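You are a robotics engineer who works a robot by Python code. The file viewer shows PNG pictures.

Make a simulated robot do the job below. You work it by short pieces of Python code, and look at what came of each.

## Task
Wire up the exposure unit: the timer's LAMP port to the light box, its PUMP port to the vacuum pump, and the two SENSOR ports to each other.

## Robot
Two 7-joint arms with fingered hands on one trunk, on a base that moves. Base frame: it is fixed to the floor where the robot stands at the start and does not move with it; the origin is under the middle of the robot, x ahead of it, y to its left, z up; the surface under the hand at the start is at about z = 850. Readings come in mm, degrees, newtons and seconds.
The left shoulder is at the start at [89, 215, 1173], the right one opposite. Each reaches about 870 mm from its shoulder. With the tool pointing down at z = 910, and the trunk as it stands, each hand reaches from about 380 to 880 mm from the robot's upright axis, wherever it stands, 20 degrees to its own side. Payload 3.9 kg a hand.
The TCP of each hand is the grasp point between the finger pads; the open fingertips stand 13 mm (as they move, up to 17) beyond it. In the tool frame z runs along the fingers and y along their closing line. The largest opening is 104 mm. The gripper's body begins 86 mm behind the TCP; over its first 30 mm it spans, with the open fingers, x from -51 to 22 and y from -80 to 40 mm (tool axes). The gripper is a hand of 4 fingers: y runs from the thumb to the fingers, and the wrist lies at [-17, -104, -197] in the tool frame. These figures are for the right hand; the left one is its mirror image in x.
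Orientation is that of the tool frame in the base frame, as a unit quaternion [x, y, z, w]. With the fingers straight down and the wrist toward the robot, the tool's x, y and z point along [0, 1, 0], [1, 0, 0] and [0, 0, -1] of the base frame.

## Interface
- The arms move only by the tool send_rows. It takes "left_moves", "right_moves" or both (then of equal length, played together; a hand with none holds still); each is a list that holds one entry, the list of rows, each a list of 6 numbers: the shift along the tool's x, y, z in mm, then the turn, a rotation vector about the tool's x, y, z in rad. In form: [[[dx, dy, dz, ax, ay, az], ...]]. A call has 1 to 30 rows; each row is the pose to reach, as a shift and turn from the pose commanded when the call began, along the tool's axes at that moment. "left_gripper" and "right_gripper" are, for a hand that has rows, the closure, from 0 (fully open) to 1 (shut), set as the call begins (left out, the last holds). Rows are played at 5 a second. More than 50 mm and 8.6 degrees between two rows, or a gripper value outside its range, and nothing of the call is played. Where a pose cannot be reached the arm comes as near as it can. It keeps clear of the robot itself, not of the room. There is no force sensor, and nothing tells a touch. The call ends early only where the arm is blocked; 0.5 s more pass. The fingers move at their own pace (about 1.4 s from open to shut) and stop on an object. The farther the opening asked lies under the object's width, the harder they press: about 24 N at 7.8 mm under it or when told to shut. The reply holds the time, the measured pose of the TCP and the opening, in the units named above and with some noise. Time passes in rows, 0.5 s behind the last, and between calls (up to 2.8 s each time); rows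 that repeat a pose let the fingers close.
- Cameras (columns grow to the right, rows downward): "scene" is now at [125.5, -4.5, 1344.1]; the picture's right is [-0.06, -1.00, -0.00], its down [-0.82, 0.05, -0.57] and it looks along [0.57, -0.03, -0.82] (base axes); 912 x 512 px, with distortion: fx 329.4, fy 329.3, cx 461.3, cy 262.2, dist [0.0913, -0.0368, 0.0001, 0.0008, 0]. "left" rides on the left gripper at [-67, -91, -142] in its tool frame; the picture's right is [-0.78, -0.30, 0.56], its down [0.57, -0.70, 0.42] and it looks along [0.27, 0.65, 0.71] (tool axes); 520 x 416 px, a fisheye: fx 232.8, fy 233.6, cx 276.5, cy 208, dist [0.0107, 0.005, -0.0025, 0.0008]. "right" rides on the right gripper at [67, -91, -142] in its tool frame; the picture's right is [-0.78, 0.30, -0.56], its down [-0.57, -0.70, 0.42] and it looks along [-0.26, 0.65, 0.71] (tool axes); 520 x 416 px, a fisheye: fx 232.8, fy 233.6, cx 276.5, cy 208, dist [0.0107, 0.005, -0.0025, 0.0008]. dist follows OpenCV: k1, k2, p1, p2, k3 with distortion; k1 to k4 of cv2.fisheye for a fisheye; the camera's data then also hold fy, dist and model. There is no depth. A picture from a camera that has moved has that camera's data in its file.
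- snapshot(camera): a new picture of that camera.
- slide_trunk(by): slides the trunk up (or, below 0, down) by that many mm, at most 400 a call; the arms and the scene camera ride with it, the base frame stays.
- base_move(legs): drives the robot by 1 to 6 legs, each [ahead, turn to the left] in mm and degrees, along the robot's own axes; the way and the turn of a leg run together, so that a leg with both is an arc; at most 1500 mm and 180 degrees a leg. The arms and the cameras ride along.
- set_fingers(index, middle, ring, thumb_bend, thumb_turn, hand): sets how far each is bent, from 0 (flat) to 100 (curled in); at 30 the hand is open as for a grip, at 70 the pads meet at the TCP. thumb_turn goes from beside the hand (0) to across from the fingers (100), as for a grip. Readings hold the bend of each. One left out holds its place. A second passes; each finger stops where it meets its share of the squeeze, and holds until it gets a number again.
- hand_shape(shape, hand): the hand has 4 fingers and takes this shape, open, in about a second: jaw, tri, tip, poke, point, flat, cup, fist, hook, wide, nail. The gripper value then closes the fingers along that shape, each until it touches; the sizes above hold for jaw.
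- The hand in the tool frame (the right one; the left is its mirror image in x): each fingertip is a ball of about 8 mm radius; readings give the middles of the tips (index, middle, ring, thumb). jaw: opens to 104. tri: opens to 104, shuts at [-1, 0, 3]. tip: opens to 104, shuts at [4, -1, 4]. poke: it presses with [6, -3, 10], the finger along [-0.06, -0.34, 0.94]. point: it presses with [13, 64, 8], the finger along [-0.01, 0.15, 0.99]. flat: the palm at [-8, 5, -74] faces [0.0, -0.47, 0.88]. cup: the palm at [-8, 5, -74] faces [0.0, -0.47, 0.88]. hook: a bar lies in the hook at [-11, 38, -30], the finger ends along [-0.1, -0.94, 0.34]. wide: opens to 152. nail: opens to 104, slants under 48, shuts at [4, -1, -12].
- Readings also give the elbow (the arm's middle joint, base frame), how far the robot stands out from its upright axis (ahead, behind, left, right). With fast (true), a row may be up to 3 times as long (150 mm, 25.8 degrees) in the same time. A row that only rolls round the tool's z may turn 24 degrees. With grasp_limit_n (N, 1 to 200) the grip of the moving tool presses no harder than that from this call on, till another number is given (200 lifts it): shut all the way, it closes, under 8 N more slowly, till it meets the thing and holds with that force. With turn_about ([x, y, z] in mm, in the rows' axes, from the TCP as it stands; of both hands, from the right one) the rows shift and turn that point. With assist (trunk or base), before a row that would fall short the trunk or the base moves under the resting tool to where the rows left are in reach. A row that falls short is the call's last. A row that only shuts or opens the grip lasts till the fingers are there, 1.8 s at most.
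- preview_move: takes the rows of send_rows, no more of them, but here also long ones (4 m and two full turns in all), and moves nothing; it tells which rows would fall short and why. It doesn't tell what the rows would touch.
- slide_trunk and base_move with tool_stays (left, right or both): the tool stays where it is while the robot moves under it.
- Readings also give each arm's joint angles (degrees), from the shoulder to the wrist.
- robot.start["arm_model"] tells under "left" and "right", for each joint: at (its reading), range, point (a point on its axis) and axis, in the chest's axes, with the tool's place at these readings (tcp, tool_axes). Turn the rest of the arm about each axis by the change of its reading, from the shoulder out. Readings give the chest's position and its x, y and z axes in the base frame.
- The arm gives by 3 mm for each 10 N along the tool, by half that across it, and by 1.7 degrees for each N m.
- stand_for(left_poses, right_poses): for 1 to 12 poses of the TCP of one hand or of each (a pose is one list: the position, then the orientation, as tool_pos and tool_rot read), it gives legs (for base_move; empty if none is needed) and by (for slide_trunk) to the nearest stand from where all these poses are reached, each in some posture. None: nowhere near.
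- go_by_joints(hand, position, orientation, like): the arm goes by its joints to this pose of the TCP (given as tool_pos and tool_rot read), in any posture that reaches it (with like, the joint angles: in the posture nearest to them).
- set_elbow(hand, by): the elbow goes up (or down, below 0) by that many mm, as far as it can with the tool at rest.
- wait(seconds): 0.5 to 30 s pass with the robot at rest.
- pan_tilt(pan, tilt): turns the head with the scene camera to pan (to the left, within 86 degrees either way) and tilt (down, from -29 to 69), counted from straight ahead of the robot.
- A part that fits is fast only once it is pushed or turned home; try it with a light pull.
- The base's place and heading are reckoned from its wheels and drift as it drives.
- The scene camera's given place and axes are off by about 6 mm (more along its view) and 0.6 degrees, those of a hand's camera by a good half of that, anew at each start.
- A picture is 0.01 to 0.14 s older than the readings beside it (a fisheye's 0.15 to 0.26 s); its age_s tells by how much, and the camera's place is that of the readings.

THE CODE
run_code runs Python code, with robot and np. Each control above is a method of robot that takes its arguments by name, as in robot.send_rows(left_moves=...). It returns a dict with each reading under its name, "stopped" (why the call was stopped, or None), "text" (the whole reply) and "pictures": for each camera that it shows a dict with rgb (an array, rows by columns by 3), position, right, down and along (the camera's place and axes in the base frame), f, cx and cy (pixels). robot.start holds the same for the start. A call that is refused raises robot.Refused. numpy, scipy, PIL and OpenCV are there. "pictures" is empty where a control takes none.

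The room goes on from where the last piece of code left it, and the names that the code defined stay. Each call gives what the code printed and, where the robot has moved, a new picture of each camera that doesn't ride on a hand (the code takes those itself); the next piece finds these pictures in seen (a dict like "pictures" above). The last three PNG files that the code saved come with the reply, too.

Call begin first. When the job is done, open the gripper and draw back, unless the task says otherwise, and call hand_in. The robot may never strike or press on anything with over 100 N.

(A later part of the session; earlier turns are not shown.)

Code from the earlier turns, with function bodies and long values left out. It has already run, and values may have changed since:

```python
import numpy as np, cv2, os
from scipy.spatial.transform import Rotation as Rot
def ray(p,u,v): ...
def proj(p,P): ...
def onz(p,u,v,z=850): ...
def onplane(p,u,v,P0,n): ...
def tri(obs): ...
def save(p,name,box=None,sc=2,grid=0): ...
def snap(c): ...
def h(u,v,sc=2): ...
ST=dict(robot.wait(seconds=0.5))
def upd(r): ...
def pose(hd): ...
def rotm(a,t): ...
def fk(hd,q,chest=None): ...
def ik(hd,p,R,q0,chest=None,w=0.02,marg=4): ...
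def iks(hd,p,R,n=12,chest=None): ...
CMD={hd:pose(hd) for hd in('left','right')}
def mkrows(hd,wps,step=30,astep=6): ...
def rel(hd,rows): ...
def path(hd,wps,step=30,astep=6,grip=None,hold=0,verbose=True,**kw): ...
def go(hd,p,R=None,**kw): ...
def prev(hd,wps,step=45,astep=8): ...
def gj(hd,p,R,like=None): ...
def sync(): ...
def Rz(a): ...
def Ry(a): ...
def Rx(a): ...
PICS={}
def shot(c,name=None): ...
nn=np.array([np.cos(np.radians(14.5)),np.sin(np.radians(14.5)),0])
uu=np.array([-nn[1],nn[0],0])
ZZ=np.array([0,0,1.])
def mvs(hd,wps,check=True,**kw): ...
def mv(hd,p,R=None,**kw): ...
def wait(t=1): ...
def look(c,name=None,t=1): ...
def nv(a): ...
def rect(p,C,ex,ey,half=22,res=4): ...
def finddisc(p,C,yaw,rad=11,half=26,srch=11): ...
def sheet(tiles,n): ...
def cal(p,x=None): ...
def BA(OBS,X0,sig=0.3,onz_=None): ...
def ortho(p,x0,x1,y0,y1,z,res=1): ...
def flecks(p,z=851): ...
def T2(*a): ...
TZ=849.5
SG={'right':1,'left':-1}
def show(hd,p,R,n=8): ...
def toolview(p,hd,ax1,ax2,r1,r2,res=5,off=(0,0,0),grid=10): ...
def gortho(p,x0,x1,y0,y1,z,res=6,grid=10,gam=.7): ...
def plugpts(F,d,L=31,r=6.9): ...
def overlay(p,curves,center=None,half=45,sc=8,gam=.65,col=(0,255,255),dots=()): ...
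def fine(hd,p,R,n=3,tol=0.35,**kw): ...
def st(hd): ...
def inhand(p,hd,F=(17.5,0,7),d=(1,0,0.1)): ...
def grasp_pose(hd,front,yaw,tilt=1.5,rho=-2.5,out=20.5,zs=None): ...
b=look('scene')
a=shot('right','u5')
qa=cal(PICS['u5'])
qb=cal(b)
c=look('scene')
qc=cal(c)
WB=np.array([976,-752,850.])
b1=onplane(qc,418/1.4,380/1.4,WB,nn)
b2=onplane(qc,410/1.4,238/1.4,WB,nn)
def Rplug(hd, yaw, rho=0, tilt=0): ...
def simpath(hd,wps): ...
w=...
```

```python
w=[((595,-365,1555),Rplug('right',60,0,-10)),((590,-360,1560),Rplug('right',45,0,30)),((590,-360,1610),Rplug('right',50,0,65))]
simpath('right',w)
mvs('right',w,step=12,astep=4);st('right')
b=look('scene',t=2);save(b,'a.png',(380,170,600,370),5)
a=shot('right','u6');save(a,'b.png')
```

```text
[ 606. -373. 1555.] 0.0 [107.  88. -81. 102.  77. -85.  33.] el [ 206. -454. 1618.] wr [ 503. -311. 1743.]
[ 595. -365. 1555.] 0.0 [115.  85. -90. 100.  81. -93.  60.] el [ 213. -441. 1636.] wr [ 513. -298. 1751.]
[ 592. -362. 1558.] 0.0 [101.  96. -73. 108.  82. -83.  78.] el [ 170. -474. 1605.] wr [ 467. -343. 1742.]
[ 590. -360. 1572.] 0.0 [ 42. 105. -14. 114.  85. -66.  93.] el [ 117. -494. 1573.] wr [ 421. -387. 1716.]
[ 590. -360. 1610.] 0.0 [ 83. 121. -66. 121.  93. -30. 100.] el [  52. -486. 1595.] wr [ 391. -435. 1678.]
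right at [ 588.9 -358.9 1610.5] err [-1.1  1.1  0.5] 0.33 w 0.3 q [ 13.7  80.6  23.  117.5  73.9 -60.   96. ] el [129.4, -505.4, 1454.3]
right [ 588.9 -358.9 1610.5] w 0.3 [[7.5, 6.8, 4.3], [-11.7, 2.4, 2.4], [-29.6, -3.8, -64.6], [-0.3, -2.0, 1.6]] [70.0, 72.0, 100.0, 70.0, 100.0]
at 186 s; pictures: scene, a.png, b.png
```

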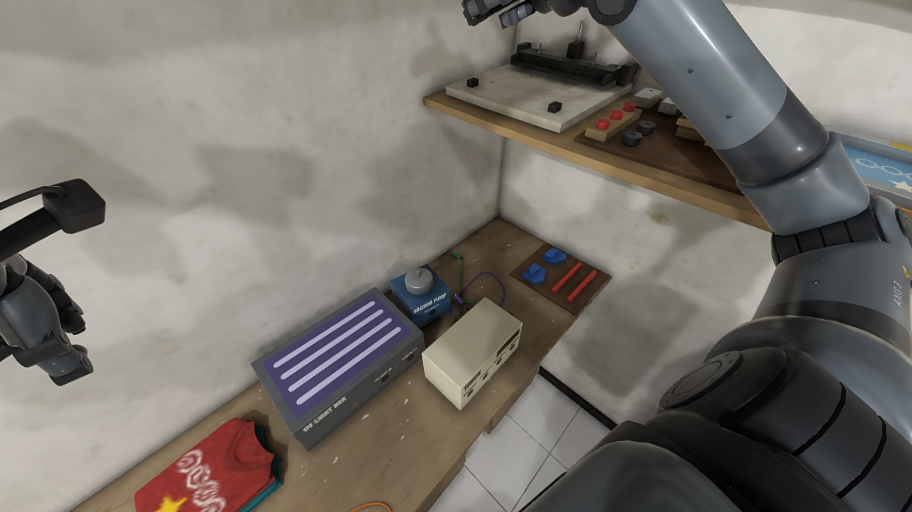

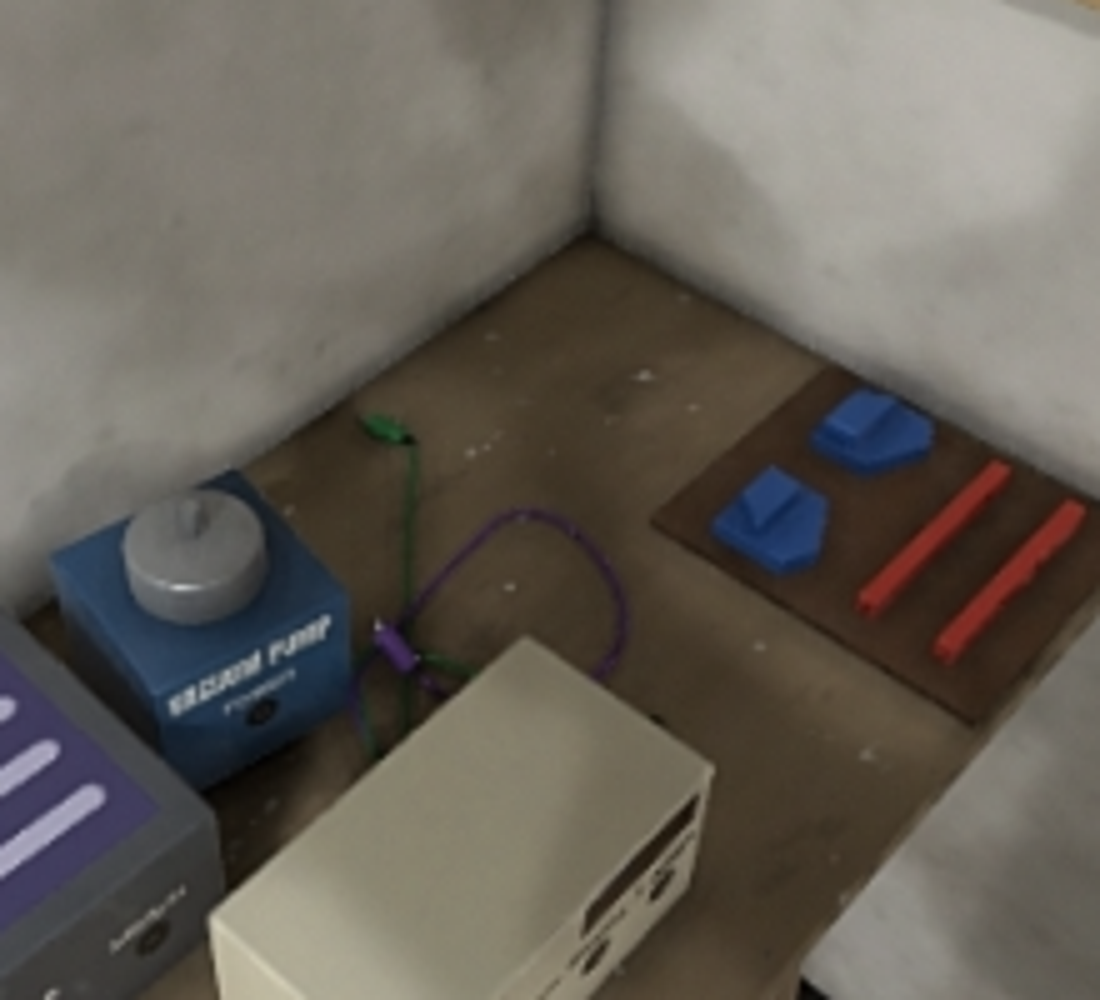

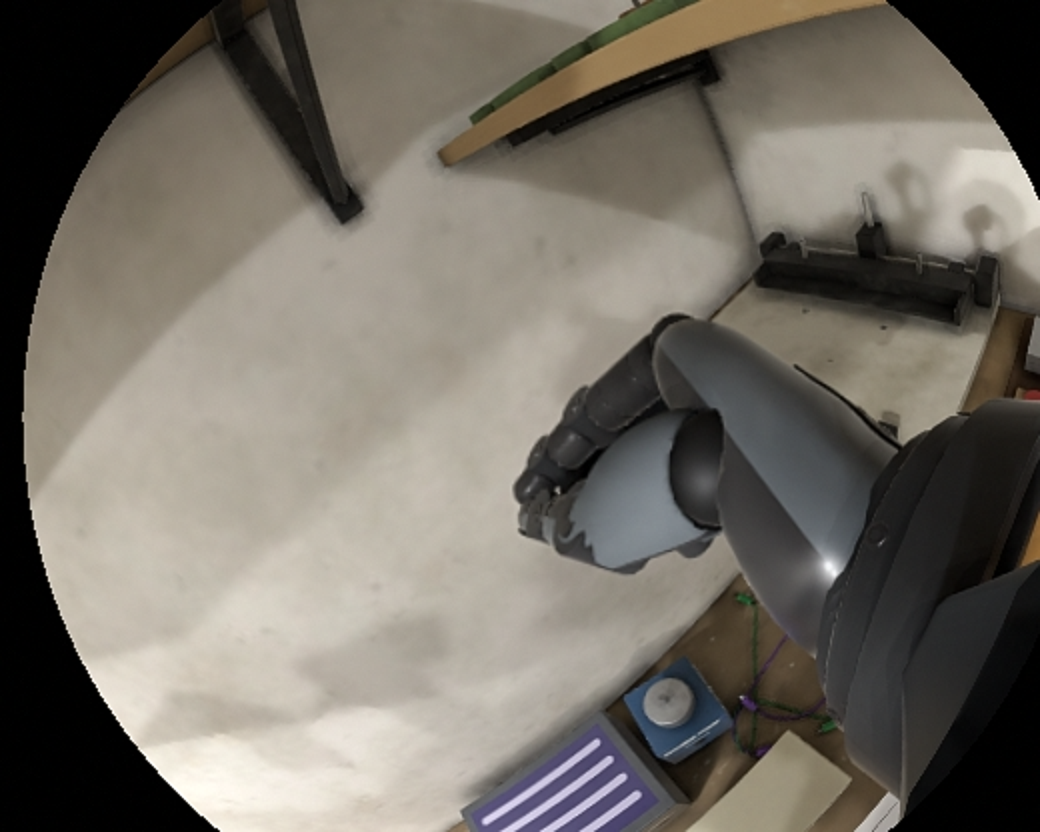

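```python
mvs('right',[((580,-340,1500),Rplug('right',70,0,20)),((600,-360,1400),Rplug('right',90,0,0))],grip=0.75)
print((np.array(ST['right_elbow'])-[892,-428,1390])@uu)
if (np.array(ST['right_elbow'])-[892,-428,1390])@uu>110:
    upd(robot.slide_trunk(by=-325));sync()
    mvs('right',[((680,-470,1060),Rplug('right',85))]);a=look('right','v1');save(a,'a.png')
    save(gortho(a,500,900,-650,-250,853,3,grid=20),'b.png',sc=1)
print(ST['chest position'])
```

```text
right at [ 596.2 -359.4 1401.2] err [-3.8  0.6  1.2] 0.38 w 24.7 q [ 39.6  85.9 -22.4 111.4  75.  -73.6  36.1] el [179.9, -497.4, 1492.9]
111.1061546449271
right at [ 682.  -470.2 1062.6] err [ 2.  -0.2  2.6] 0.17 w 24.8 q [ 52.6  73.1 -30.7  79.2  69.8 -72.2  18.6] el [239.7, -467.3, 1146.3]
[1.1, 0.6, 1153.8]
at 196 s; pictures: scene, a.png, b.png
```

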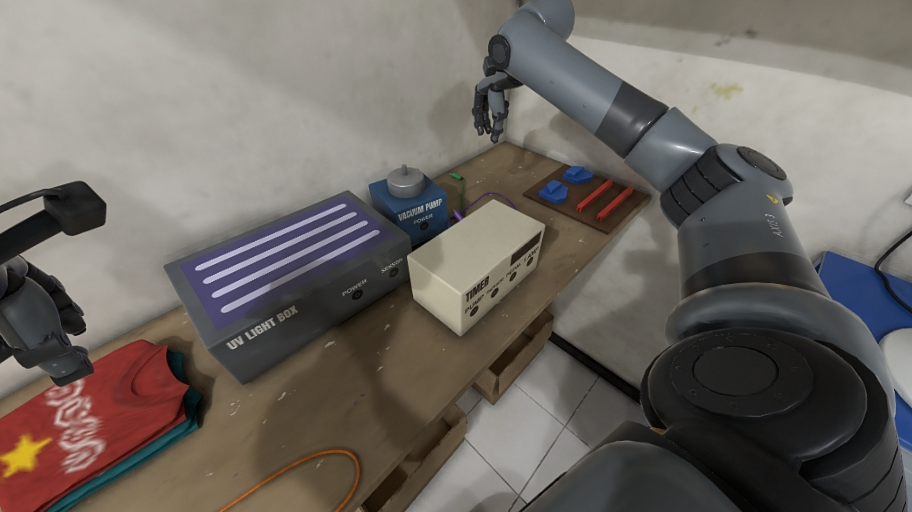

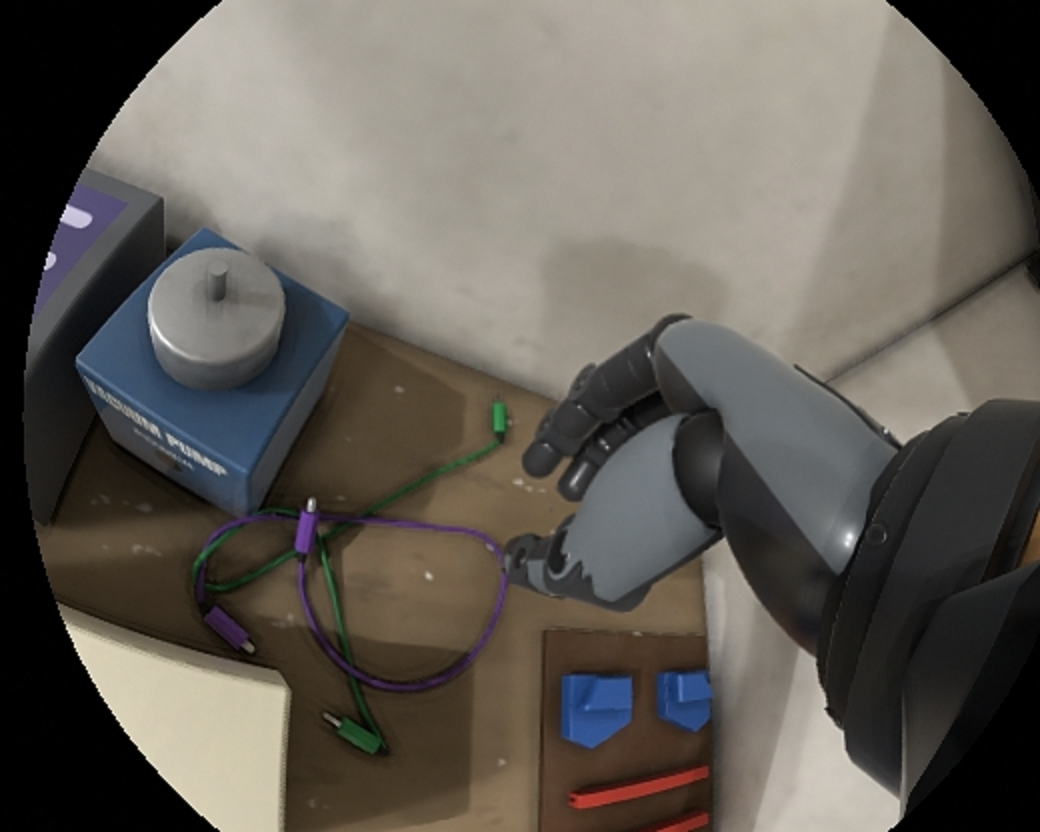

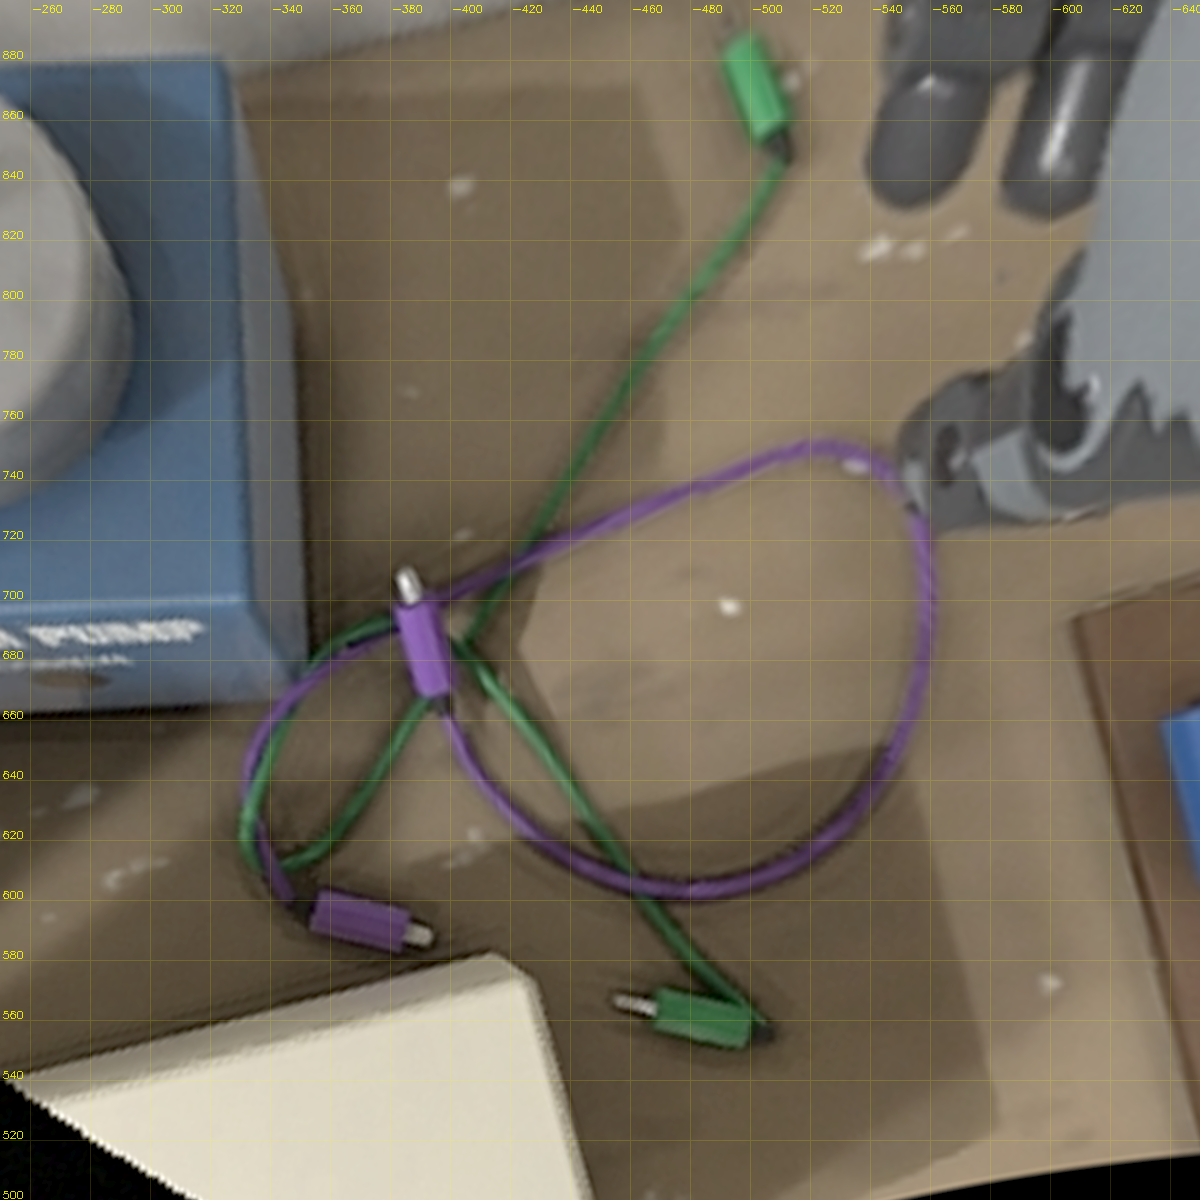

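```python
def camR(p):
    Rc=np.stack([p['right'],p['down'],p['along']],1);U,_,Vt=np.linalg.svd(Rc);return U@Vt
NOM={}
for hd in('left','right'):
    ps=[p for p in PICS.values() if p['cam']==hd and 'tool' in p]
    ts=np.array([p['tool'][hd][1].T@(p['position']-p['tool'][hd][0]) for p in ps]);Rs=Rot.from_matrix([p['tool'][hd][1].T@camR(p) for p in ps])
    NOM[hd]=(np.median(ts,0),Rs.mean().as_matrix());print(hd,len(ps),np.median(ts,0),ts.std(0),np.degrees((Rs*Rs.mean().inv()).magnitude()).mean())
def tp(p):
    # tool pose that goes with a hand camera's picture
    t,Rn=NOM[p['cam']];R=camR(p)@Rn.T;return p['position']-R@t,R
mvs('right',[((500,-400,1080),Rplug('right',90))])
upd(robot.pan_tilt(pan=20,tilt=58))
upd(robot.hand_shape(shape='tri',hand='left'))
w=[((400,230,1030),Rplug('left',-10)),((330,300,960),Rplug('left',50)),((314,314,910),Rplug('left',88))]
simpath('left',w);CMD['left']=pose('left');prev('left',w)
```

```text
left 8 [ -68.1  -90.  -141.5] [0.8 0.9 0.7] 0.10330915283938924
right 26 [  67.1  -91.5 -142.4] [1.  0.9 1. ] 0.1320576033353455
right at [ 497.4 -399.4 1079.6] err [-2.6  0.6 -0.4] 0.34 w 24.8 q [ 28.6 133.9 -27.9 126.8 110.1 -38.6  28.5] el [47.4, -442.6, 1342.8]
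[ 426.  162. 1091.] 0.0 [118.  86. -88. 130. -94.  91. -87.] el [ 203.  445. 1315.] wr [ 326.  126. 1287.]
[ 413.  196. 1061.] 0.0 [ 124.   82. -101.  129.  -92.   99.  -62.] el [ 213.  431. 1329.] wr [ 338.  121. 1257.]
[ 400.  230. 1030.] 0.0 [ 124.   80. -111.  126.  -87.  103.  -40.] el [ 223.  424. 1329.] wr [ 365.  130. 1227.]
[ 370.  260. 1000.] 0.0 [ 119.   82. -114.  125.  -81.  106.  -19.] el [ 223.  436. 1311.] wr [ 382.  155. 1197.]
[340. 290. 970.] 0.0 [ 107.   89. -111.  123.  -77.  107.   -0.] el [ 206.  462. 1278.] wr [ 396.  201. 1167.]
[322. 307. 935.] 0.0 [  89.   94. -101.  119.  -71.  103.   18.] el [ 185.  483. 1244.] wr [ 413.  254. 1132.]
[314. 314. 910.] 0.0 [ 74.  97. -92. 117. -67.  98.  29.] el [ 166.  493. 1226.] wr [ 418.  294. 1107.]
every row is in reach
left fingertips at the last pose, as now bent (base frame): [[256.0, 327.0, 907.0], [258.0, 304.0, 906.0], [319.0, 283.0, 964.0], [372.0, 311.0, 908.0]]
at 201 s; pictures: scene
```

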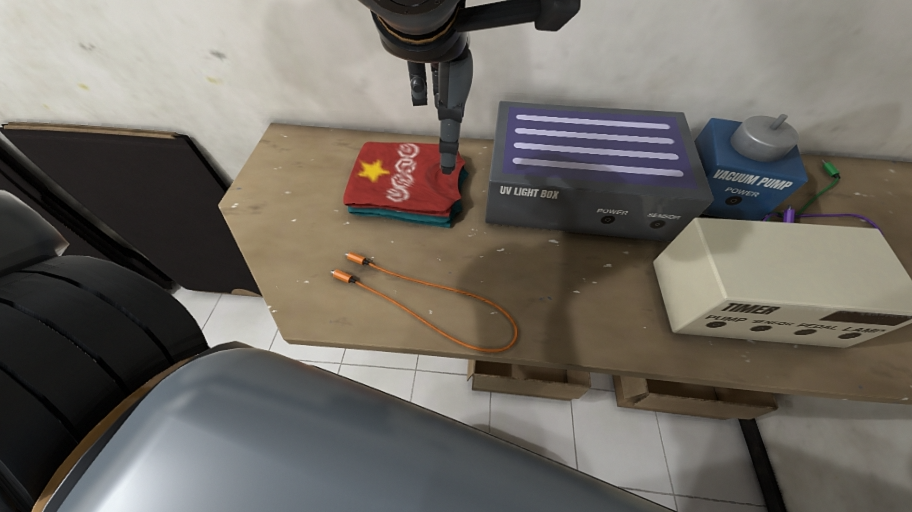

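```python
mvs('left',w,grip=0.77);a=look('left','o1');st('left')
save(a,'a.png');save(gortho(a,285,385,270,360,856.2,8),'b.png',sc=1)
```

```text
left at [311.9 312.5 909.8] err [-2.1 -1.5 -0.2] 0.31 w 23.5 q [ 103.4   95.3 -124.9  116.8  -64.6   92.3   25.9] el [178.5, 479.8, 1263.7]
left [311.8 312.6 909.8] w 23.5 [[-8.8, 20.1, 3.6], [10.8, 19.9, 4.4], [30.2, -6.8, -53.6], [0.4, -21.2, 2.8]] [60.0, 61.0, 95.0, 60.0, 100.0]
at 209 s; pictures: scene, a.png, b.png
```

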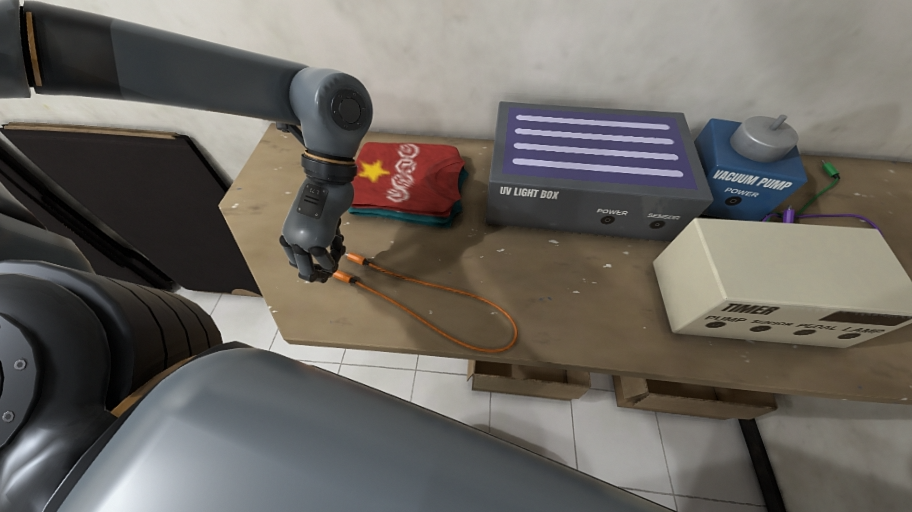

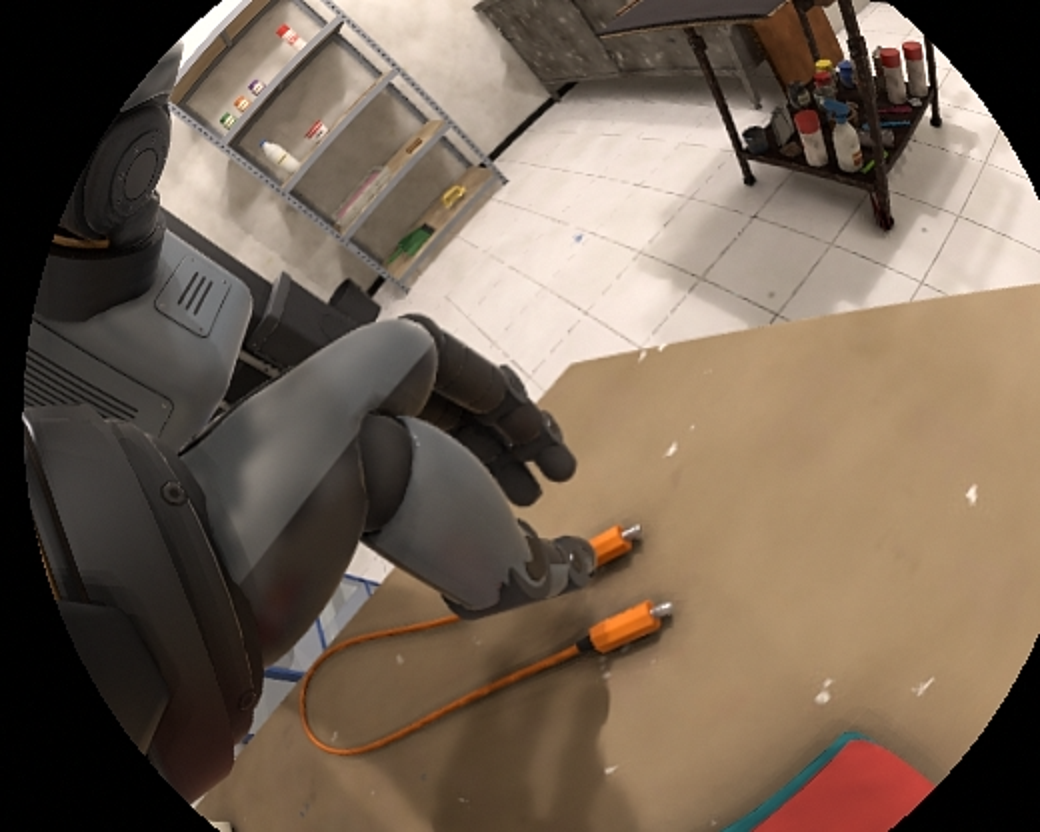

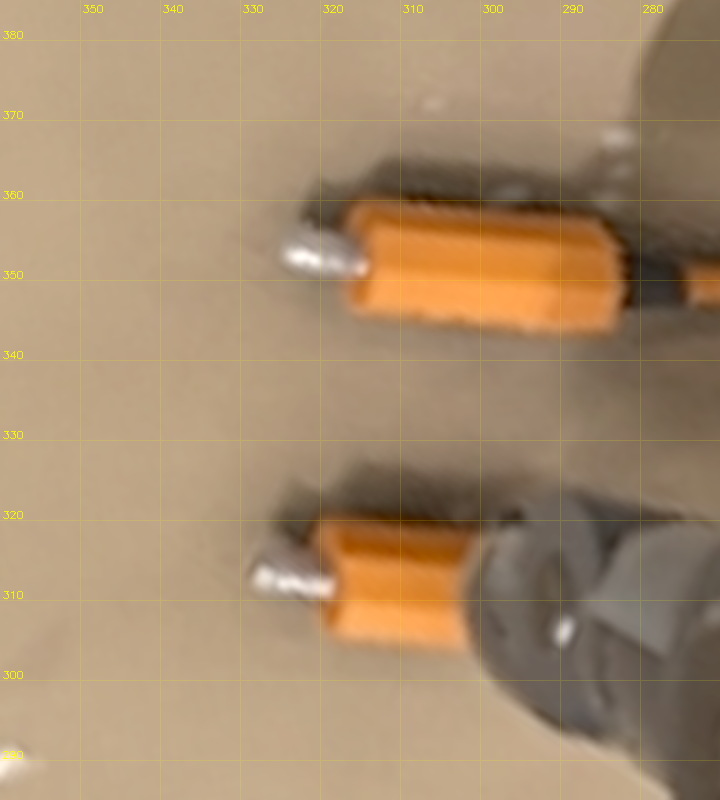

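```python
def relmove(hd,p,R,cur,**kw):
    # move by the difference between the wanted pose and the pose cur, whatever the commanded pose is
    CMD[hd]=cur;kw.setdefault('verbose',False);r=path(hd,[(p,R)],**kw);return r
def servo(hd,p,R,n=4,tol=0.5,atol=.35,gain=1.,quiet=False):
    for i in range(n+1):
        a=look(hd,t=0.7);cur=tp(a);e=cur[0]-p;ea=np.degrees(Rot.from_matrix(cur[1].T@R).magnitude())
        if (np.linalg.norm(e)<tol and ea<atol) or i==n:break
        g=1. if i==0 else gain
        relmove(hd,cur[0]-g*e,cur[1]@Rot.from_rotvec(g*Rot.from_matrix(cur[1].T@R).as_rotvec()).as_matrix(),cur,step=6,astep=2)
    CMD[hd]=cur
    if not quiet:
        with np.printoptions(precision=2): print(hd,'servo err',e,round(ea,2),'n',i,'read-true',pose(hd)[0]-cur[0])
    return a
def inhand(p,hd,F=(17.5,0,7),d=(1,0,0.)):
    t,R=tp(p) if p['cam']==hd else p['tool'][hd];m=np.array([SG[hd],1,1]);return plugpts(t+R@(m*np.array(F)),R@(m*np.array(d,float)))
pg,Rg=grasp_pose('left',(353.3,315),86,tilt=0,out=14.5)
mv('left',pg+[0,0,30],Rg,verbose=False);a=servo('left',pg+[0,0,6],Rg,gain=.7)
for i in range(3):
    go('left',CMD['left'][0]-[0,0,3],verbose=False);a=look('left',t=.5);print(CMD['left'][0][2].round(1),pose('left')[0],tp(a)[0])
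go('left',CMD['left'][0],grip=1.0,hold=8,verbose=False,grasp_limit_n=8);st('left')
b=look('left');print(tp(b)[0])
go('left',CMD['left'][0]+[0,0,20],step=6,verbose=False);st('left')
c=look('left')
save(np.hstack([overlay(x,inhand(x,'left',(14.5,-.7,7.5)),half=32) for x in(a,b,c)]),'a.png',sc=1)
```

```text
left servo err [-0.77 -0.88 -1.87] 0.36 n 4 read-true [-0.64  0.22  0.44]
864.9 [353.1 301.8 867.4] [353.  300.  866.8]
861.9 [352.8 302.  864.7] [354.  301.1 864.7]
858.9 [352.9 300.2 863.9] [352.9 299.7 864.4]
left [353.8 300.1 863.6] w 5.6 [[-6.2, 7.5, 4.0], [11.2, 10.1, 4.4], [30.3, -3.4, -64.2], [-0.8, -16.3, 3.1]] [69.0, 69.0, 100.0, 66.0, 100.0]
[353.9 299.3 865.3]
left [353.5 300.9 880.7] w 5.6 [[-7.2, 8.1, 3.8], [11.2, 10.1, 4.4], [30.3, -3.4, -64.2], [-0.8, -16.3, 3.1]] [69.0, 68.0, 100.0, 66.0, 100.0]
at 226 s; pictures: scene, a.png
```

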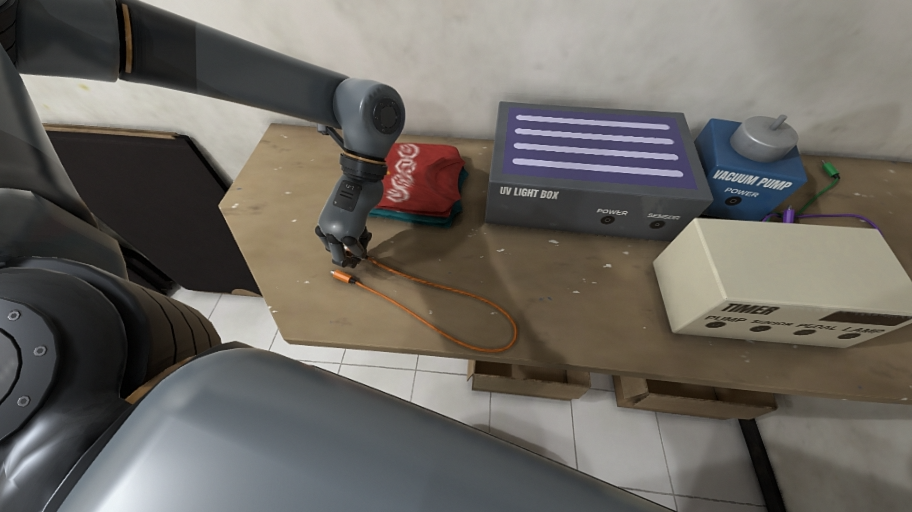

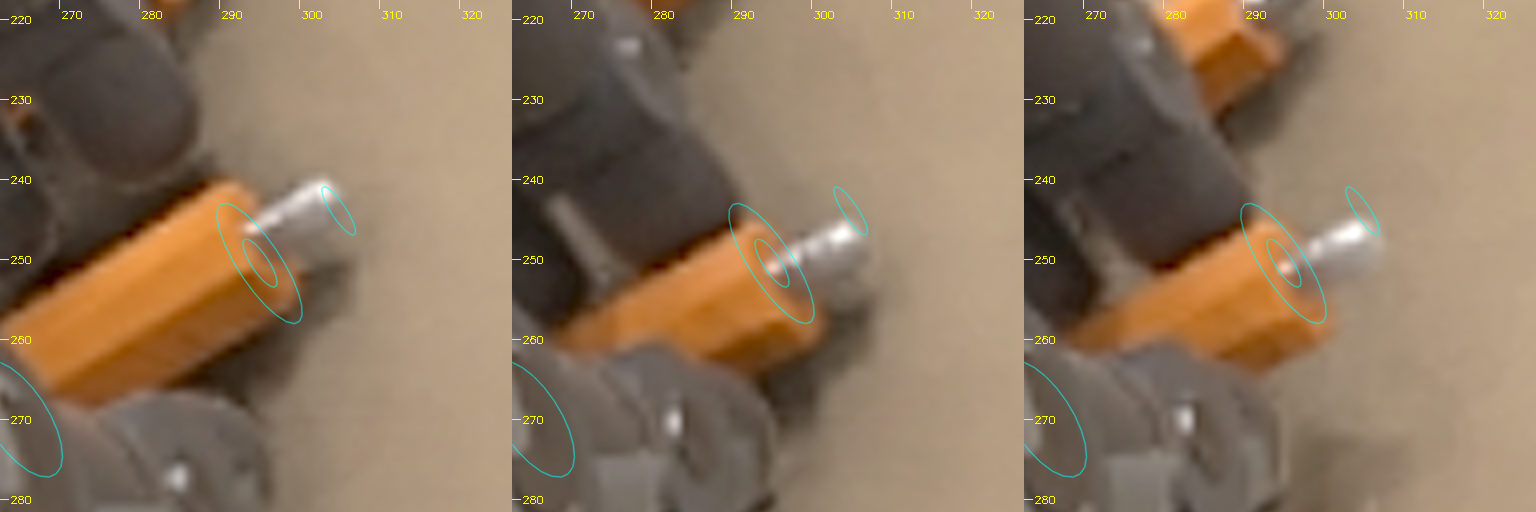

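```python
mvs('left',[((385,220,890),Rplug('left',45,-2.5)),((410,120,890),Rplug('left',-10,-2.5)),((410,60,900),Rplug('left',-60,-2.5))],step=15,astep=5);st('left')
upd(robot.pan_tilt(pan=0,tilt=55))
# right camera looking at the pin from the right
def campose(hd,C,T,pix,up=(0,0,1),roll=0):
    # tool pose that puts the camera at C with target T at pixel pix
    p0=dict(PICS['r2' if hd=='right' else 'l3']);t,Rn=NOM[hd];p0['position']=t;p0['right'],p0['down'],p0['along']=Rn.T
    _,dt=ray(p0,*pix);dw=np.array(T,float)-C;dw/=np.linalg.norm(dw)
    R=Rot.align_vectors([dw,-np.array(up,float)],[dt,[0,.6,.8]],weights=[1000,1])[0].as_matrix()
    R=rotm(dw,np.radians(roll))@R
    return np.array(C,float)-R@t,R
for C in[(470,-110,990),(440,-120,1000)]:
  for pix in[(200,200),(150,150),(220,100)]:
    p,R=campose('right',np.array(C,float),(420,40,893),pix);print(C,pix,p,'wrist',p+R@np.array([-17,-104,-197]));show('right',p,R,4)
```

```text
left at [406.9  60.1 901.3] err [-3.1  0.1  1.3] 0.37 w 5.0 q [ 115.2   42.7 -109.1  124.9 -108.8   80.2  -43.3] el [339.7, 278.3, 1314.5]
left [406.9  60.1 901.3] w 5.0 [[-7.2, 8.1, 3.8], [11.2, 10.1, 4.4], [30.3, -3.4, -64.2], [1.2, -15.3, 2.6]] [69.0, 69.0, 100.0, 66.0, 100.0]
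(470, -110, 990) (200, 200) [363.1  -4.4 887.3] wrist [ 419.3 -197.3  984.9]
    [ 20.  59. -38. 128. 102. -63. 106.] el [ 178. -453. 1009.]
    [ 20.  55. -42. 107. -73.  66. -95.] el [ 180. -442.  994.]
(470, -110, 990) (150, 150) [434.4 -59.5 818.7] wrist [ 516.  -198.5  973.5]
    [ 40.  55. -52. 107. 100. -66.  31.] el [ 252. -425. 1037.]
    [  29.   42.  -36.   85.  -90.   80. -168.] el [ 231. -389.  971.]
    [  89.   57. -127.   94.  -13.   39.  158.] el [ 328. -382. 1199.]
(470, -110, 990) (220, 100) [496.6 -33.8 826.8] wrist [ 565.1 -133.7 1014.5]
    [ 57.  47. -62.  97. 103. -65. -25.] el [ 315. -376. 1072.]
    [ 71.  49. -90.  77. -49.  56. 126.] el [ 336. -366. 1122.]
(440, -120, 1000) (200, 200) [356.3   0.9 892.6] wrist [ 373.2 -195.8  997.3]
    [  8.  56. -33. 138.  86. -60. 121.] el [ 132. -453.  986.]
    [ 14.  59. -39. 117. -80.  56. -82.] el [ 154. -458. 1002.]
(440, -120, 1000) (150, 150) [415.8 -69.6 826.7] wrist [ 467.8 -216.3  987. ]
    [ 31.  62. -48. 120.  91. -60.  46.] el [ 211. -454. 1039.]
    [  27.   56.  -43.   97.  -84.   66. -156.] el [ 208. -439. 1011.]
    [  98.   62. -138.  109.   -2.   25.  155.] el [ 309. -396. 1239.]
(440, -120, 1000) (220, 100) [481.8 -56.3 834.6] wrist [ 528.5 -161.  1026.4]
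    [ 49.  54. -57. 109.  93. -62. -10.] el [ 282. -412. 1064.]
    [ 76.  59. -97.  89. -48.  45. 136.] el [ 317. -398. 1159.]
at 233 s; pictures: scene
```

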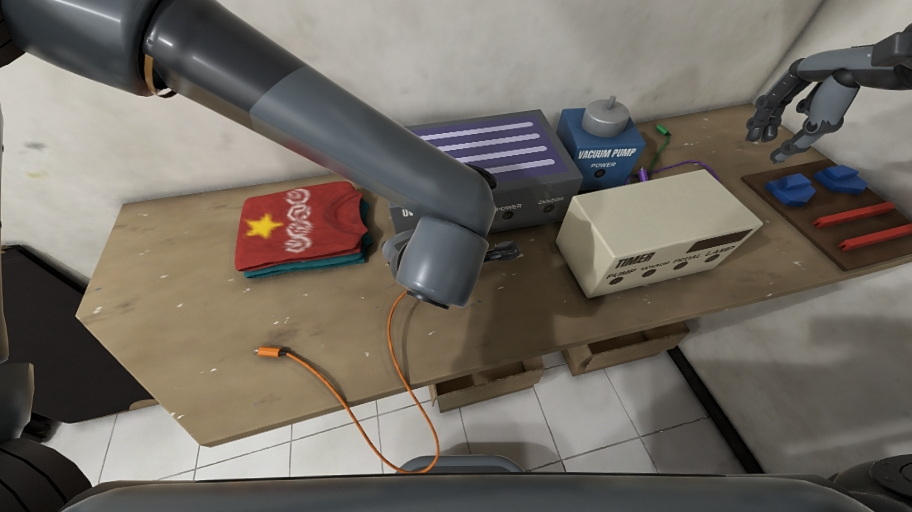

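```python
mvs('left',[((455,-30,895),Rplug('left',-60,-2.5))],step=12,astep=5);st('left')
hd='right'
a=look(hd);T0=tp(a);r0=pose(hd)[0]
def rep(tag):
    a=look(hd,t=.7);t=tp(a)
    with np.printoptions(precision=2): print(tag,'true',T0[1].T@(t[0]-T0[0]),'read',T0[1].T@(pose(hd)[0]-r0),'rot',np.degrees(Rot.from_matrix(T0[1].T@t[1]).as_rotvec()))
rep('wait');rep('wait')
for d in[(0,0,0),(0,0,0),(0,0,0),(.5,0,0),(.5,0,0),(.5,0,0),(.5,0,0),(0,.5,0),(0,.5,0),(0,.5,0),(0,0,-.5),(0,0,-.5),(0,0,-.5),(-2,-1.5,1.5)]:
    upd(robot.send_rows(right_moves=[[list(d)+[0,0,0]]]));rep(d)
rep('wait');rep('wait')
```

```text
left at [455.  -29.7 896.5] err [0.  0.3 1.5] 0.02 w 5.3 q [ 112.3   27.9 -104.1  103.6 -104.5   81.6  -50.2] el [363.0, 210.9, 1284.7]
left [455.  -29.7 896.5] w 5.3 [[-7.2, 8.1, 3.8], [11.2, 10.1, 4.4], [30.3, -3.4, -64.2], [1.2, -15.3, 2.6]] [69.0, 69.0, 100.0, 66.0, 100.0]
wait true [-0.02 -0.1  -0.01] read [-0.  -0.1 -0. ] rot [-0.   -0.01  0.  ]
wait true [-0.02 -0.1  -0.01] read [-0.  -0.1 -0. ] rot [-0.   -0.01  0.  ]
(0, 0, 0) true [-0.48 -0.16  0.85] read [ 0.19 -0.01  2.3 ] rot [ 0.12 -0.04  0.05]
(0, 0, 0) true [-0.38 -0.16  0.84] read [ 0.19 -0.01  2.2 ] rot [ 0.12 -0.04  0.05]
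(0, 0, 0) true [-0.39 -0.16  0.84] read [ 0.19 -0.01  2.2 ] rot [ 0.12 -0.04  0.05]
(0.5, 0, 0) true [ 0.13 -1.52  1.14] read [0.6  0.99 2.8 ] rot [0.14 0.01 0.06]
(0.5, 0, 0) true [ 0.13 -1.51  1.03] read [0.6  0.99 2.8 ] rot [0.14 0.01 0.06]
(0.5, 0, 0) true [ 1.04 -1.23  1.98] read [ 2.09 -0.11  2.61] rot [ 0.11 -0.    0.03]
(0.5, 0, 0) true [ 1.03 -1.23  1.98] read [ 1.99 -0.11  2.61] rot [ 0.11 -0.    0.03]
(0, 0.5, 0) true [0.4  0.88 2.44] read [0.3  1.29 1.9 ] rot [0.08 0.   0.01]
(0, 0.5, 0) true [1.58 0.06 0.91] read [1.   0.59 2.2 ] rot [0.12 0.02 0.04]
(0, 0.5, 0) true [1.58 0.06 0.91] read [1.   0.59 2.2 ] rot [0.12 0.02 0.04]
(0, 0, -0.5) true [1.57 0.06 0.9 ] read [1.   0.59 2.1 ] rot [0.11 0.02 0.04]
(0, 0, -0.5) true [1.19 1.02 0.37] read [1.6  0.79 1.11] rot [0.09 0.1  0.05]
(0, 0, -0.5) true [1.87 0.13 0.34] read [1.81 2.39 1.31] rot [ 0.16 -0.01  0.07]
(-2, -1.5, 1.5) true [-0.48 -0.58  1.51] read [-0.71 -1.    1.8 ] rot [0.12 0.02 0.07]
wait true [-0.48 -0.58  1.51] read [-0.71 -1.    1.8 ] rot [0.12 0.02 0.07]
wait true [-0.47 -0.58  1.61] read [-0.61 -1.    1.8 ] rot [0.12 0.02 0.07]
at 256 s; pictures: scene
```

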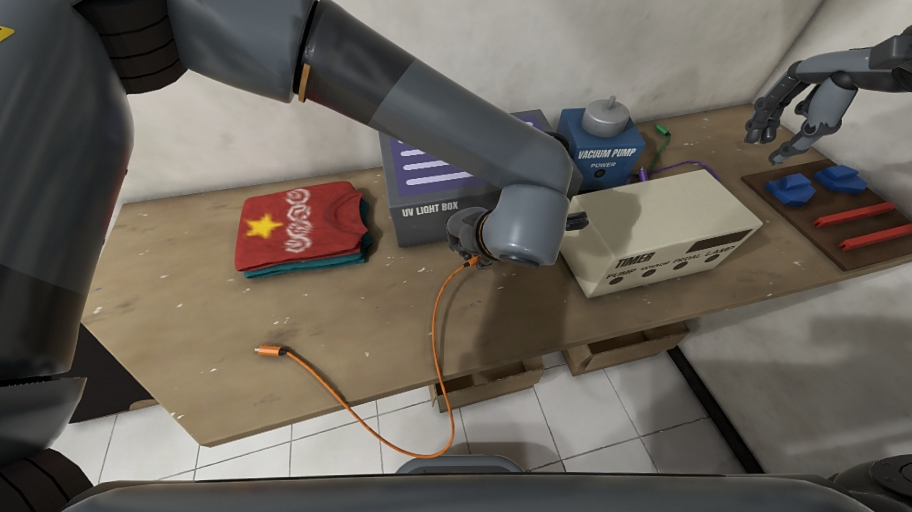

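```python
def est(hd,a=None):
    # mean of the two noisy readings of the tool's pose
    a=a or look(hd,t=.7);t,R=tp(a);t2,R2=pose(hd)
    return (t+t2)/2,Rot.from_matrix([R,R2]).mean().as_matrix()
def resync(hd): CMD[hd]=est(hd);return CMD[hd]
def mvs(hd,wps,check=True,rs=False,**kw):
    if rs: resync(hd)
    if check:
        rows=mkrows(hd,wps,45,8)
        if len(rows)>30: rows=mkrows(hd,wps,140,25)
        t=robot.preview_move(**{hd+'_moves':[rel(hd,rows)]})['text']
        if not t.startswith('every row is in reach'): print(t);raise RuntimeError('preview')
    return path(hd,wps,**kw)
resync('right');resync('left')
mvs('left',[((440,-20,880),Rplug('left',-45,-2.5)),((440,-20,865.5),Rplug('left',-45,-2.5))],step=6)
go('left',CMD['left'][0],grip=0.75,hold=4,verbose=False)
go('left',CMD['left'][0]+[0,0,50],step=10,verbose=False)
upd(robot.hand_shape(shape='nail',hand='left'))
mv('left',(432,-12,895),Rplug('left',-45),grip=0.77,hold=5);wait(1);st('left')
a=look('left','o2');save(a,'a.png');save(gortho(a,400,490,-70,20,855.5,8),'b.png',sc=1)
```

```text
left at [442.9 -20.8 865.2] err [ 2.9 -0.8 -0.3] 0.38 w 4.3 q [ 108.2   22.2 -105.4   98.3 -100.7   87.2  -38. ] el [367.1, 187.2, 1258.7]
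left at [432.6 -14.4 894.1] err [ 0.6 -2.4 -0.9] 0.34 w 27.4 q [ 110.3   27.7 -102.9  103.1  -98.    87.8  -39.5] el [363.0, 208.6, 1277.1]
left [432.5 -14.4 894.1] w 24.0 [[-8.9, 19.2, -11.2], [11.1, -2.6, -46.8], [29.8, -7.0, -54.7], [-1.5, -20.9, -12.5]] [72.0, 93.0, 95.0, 50.0, 100.0]
at 267 s; pictures: scene, a.png, b.png
```

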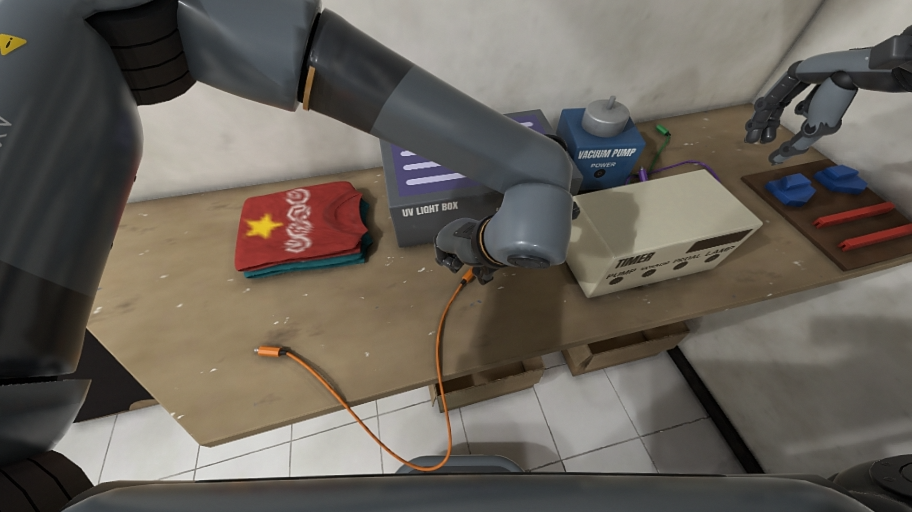

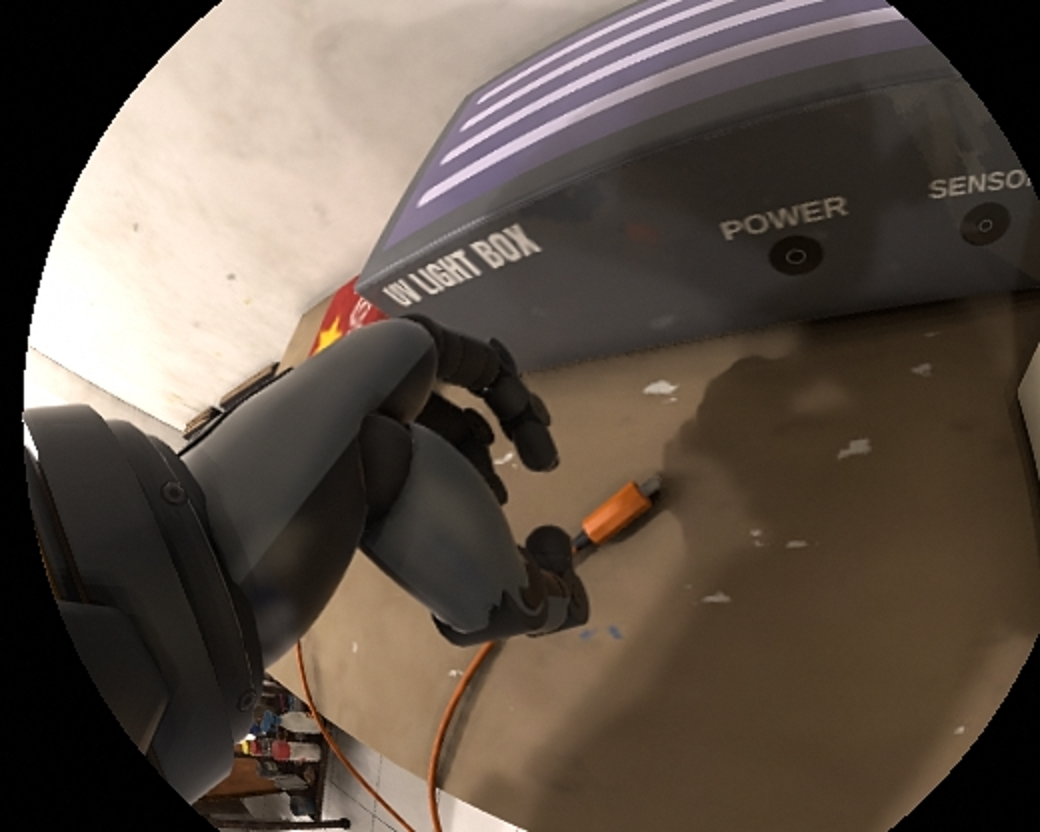

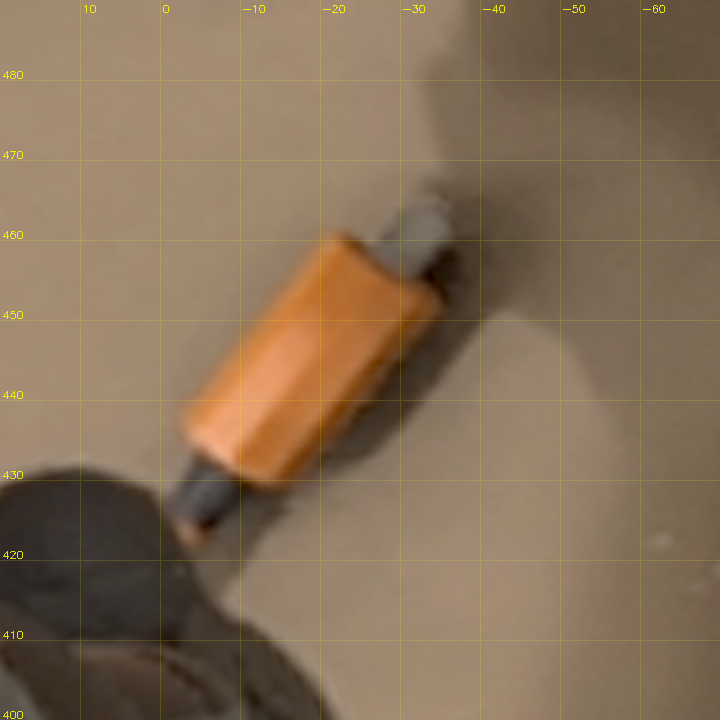

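```python
def nail_pose(hd,front,yaw,psi=7,back=17,zs=None,tilt=0,rho=0):
    zs=TZ if zs is None else zs
    R=Rplug(hd,yaw-SG[hd]*psi,rho,tilt)
    c=np.array([front[0],front[1],zs+6.3])-nv(yaw)*back
    return c-R@np.array([SG[hd]*4.5,-0.7,-8.3]),R
pg,Rg=nail_pose('left',(456.5,-28),-40);print(pg)
resync('left');mv('left',pg+[0,0,20],Rg,verbose=False);resync('left');mv('left',pg+[0,0,7],Rg,verbose=False,step=6)
for i in range(5):
    go('left',CMD['left'][0]-[0,0,2],verbose=False);a=look('left',t=.5);print(CMD['left'][0].round(1),est('left',a)[0],ST['left_fingertips'][0],ST['left_fingertips'][3])
a=shot('left','o3')
save(overlay(a,inhand(a,'left',(21.4,-2.8,-8.3),(1,-.12,0)),half=45),'a.png',sc=1)
```

```text
[440.1 -14.  847.5]
[440.1 -14.  852.5] [440.3 -15.2 853.3] [-8.9, 19.2, -11.2] [-1.5, -20.9, -12.5]
[440.1 -14.  850.5] [439.8 -14.  851.3] [-8.9, 19.2, -11.2] [-1.5, -20.9, -12.5]
[440.1 -14.  848.5] [440.9 -14.3 848.4] [-8.9, 19.2, -11.2] [-1.5, -20.9, -12.5]
[440.1 -14.  846.5] [440.5 -14.9 848. ] [-8.9, 19.2, -11.2] [-1.5, -20.9, -12.5]
[440.1 -14.  844.5] [440.1 -13.9 846.2] [-8.7, 19.6, -12.1] [-1.5, -20.9, -12.5]
at 275 s; pictures: scene, a.png
```

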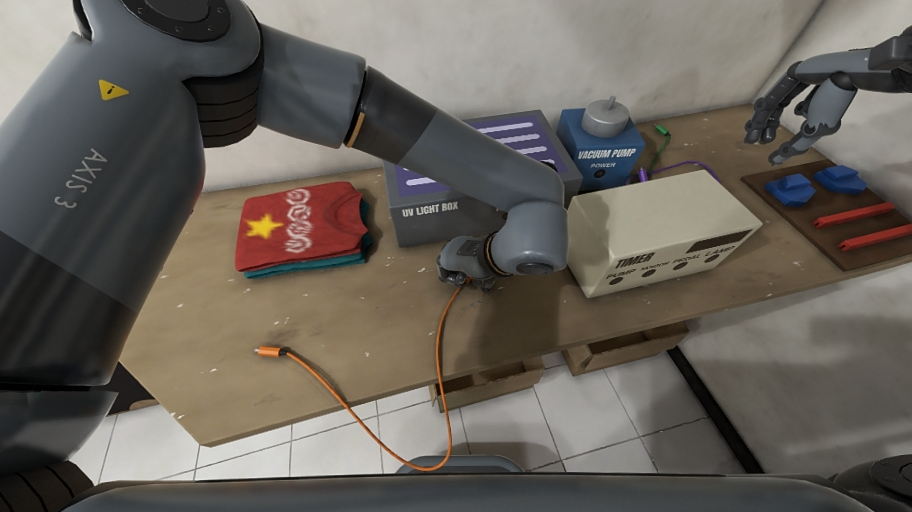

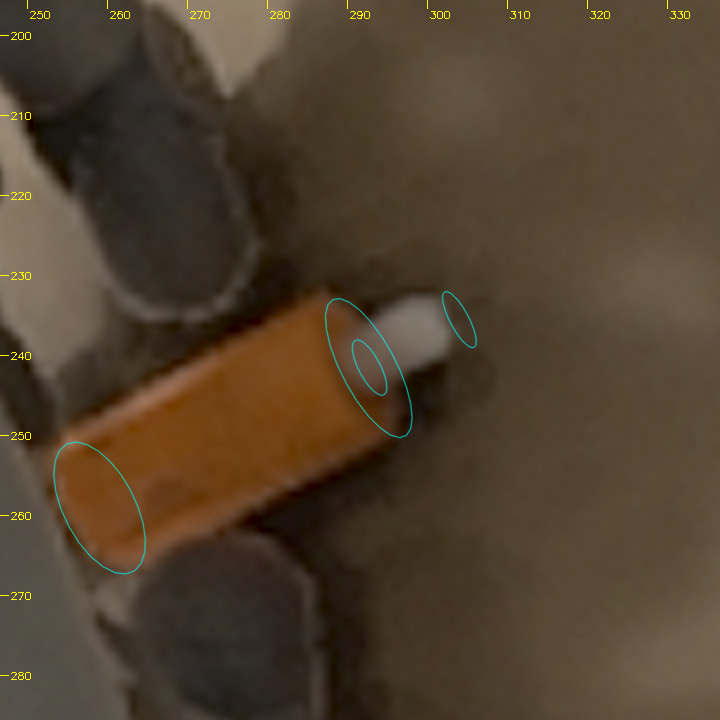

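```python
go('left',CMD['left'][0],grip=1.0,hold=10,verbose=False,grasp_limit_n=5);st('left')
a=look('left');st('left')
go('left',CMD['left'][0]+[0,0,32],step=6,verbose=False);st('left')
b=look('left');st('left')
go('left',CMD['left'][0],grip=1.0,hold=8,verbose=False,grasp_limit_n=15)
c=look('left',t=2);st('left')
save(np.hstack([overlay(x,inhand(x,'left',(21.4,-2.8,-8.3),(1,-.12,0)),half=32) for x in(a,b,c)]),'a.png',sc=1)
```

```text
left [440.6 -13.  845.1] w 8.5 [[-7.8, 9.0, -12.4], [10.5, -2.6, -55.4], [29.1, -4.8, -61.4], [-0.6, -16.1, -13.9]] [75.0, 99.0, 100.0, 50.0, 100.0]
left [440.5 -13.  845.1] w 8.5 [[-7.8, 9.0, -12.4], [10.5, -2.6, -55.4], [29.1, -4.8, -61.4], [-0.6, -16.1, -13.9]] [75.0, 99.0, 100.0, 50.0, 100.0]
left [441.6 -13.7 878. ] w 8.6 [[-7.8, 9.0, -12.4], [10.5, -2.6, -55.4], [29.1, -4.8, -61.4], [-0.6, -16.1, -13.9]] [75.0, 99.0, 100.0, 50.0, 100.0]
left [441.8 -13.7 877.9] w 9.0 [[-8.2, 9.1, -12.4], [10.5, -2.6, -55.4], [29.1, -4.8, -61.4], [-0.9, -16.2, -12.2]] [75.0, 99.0, 100.0, 50.0, 100.0]
left [441.8 -13.8 877.9] w 6.6 [[-7.6, 7.6, -12.1], [11.7, -1.4, -57.4], [29.6, -5.2, -64.1], [0.5, -15.2, -13.5]] [75.0, 100.0, 100.0, 50.0, 100.0]
at 286 s; pictures: scene, a.png
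```

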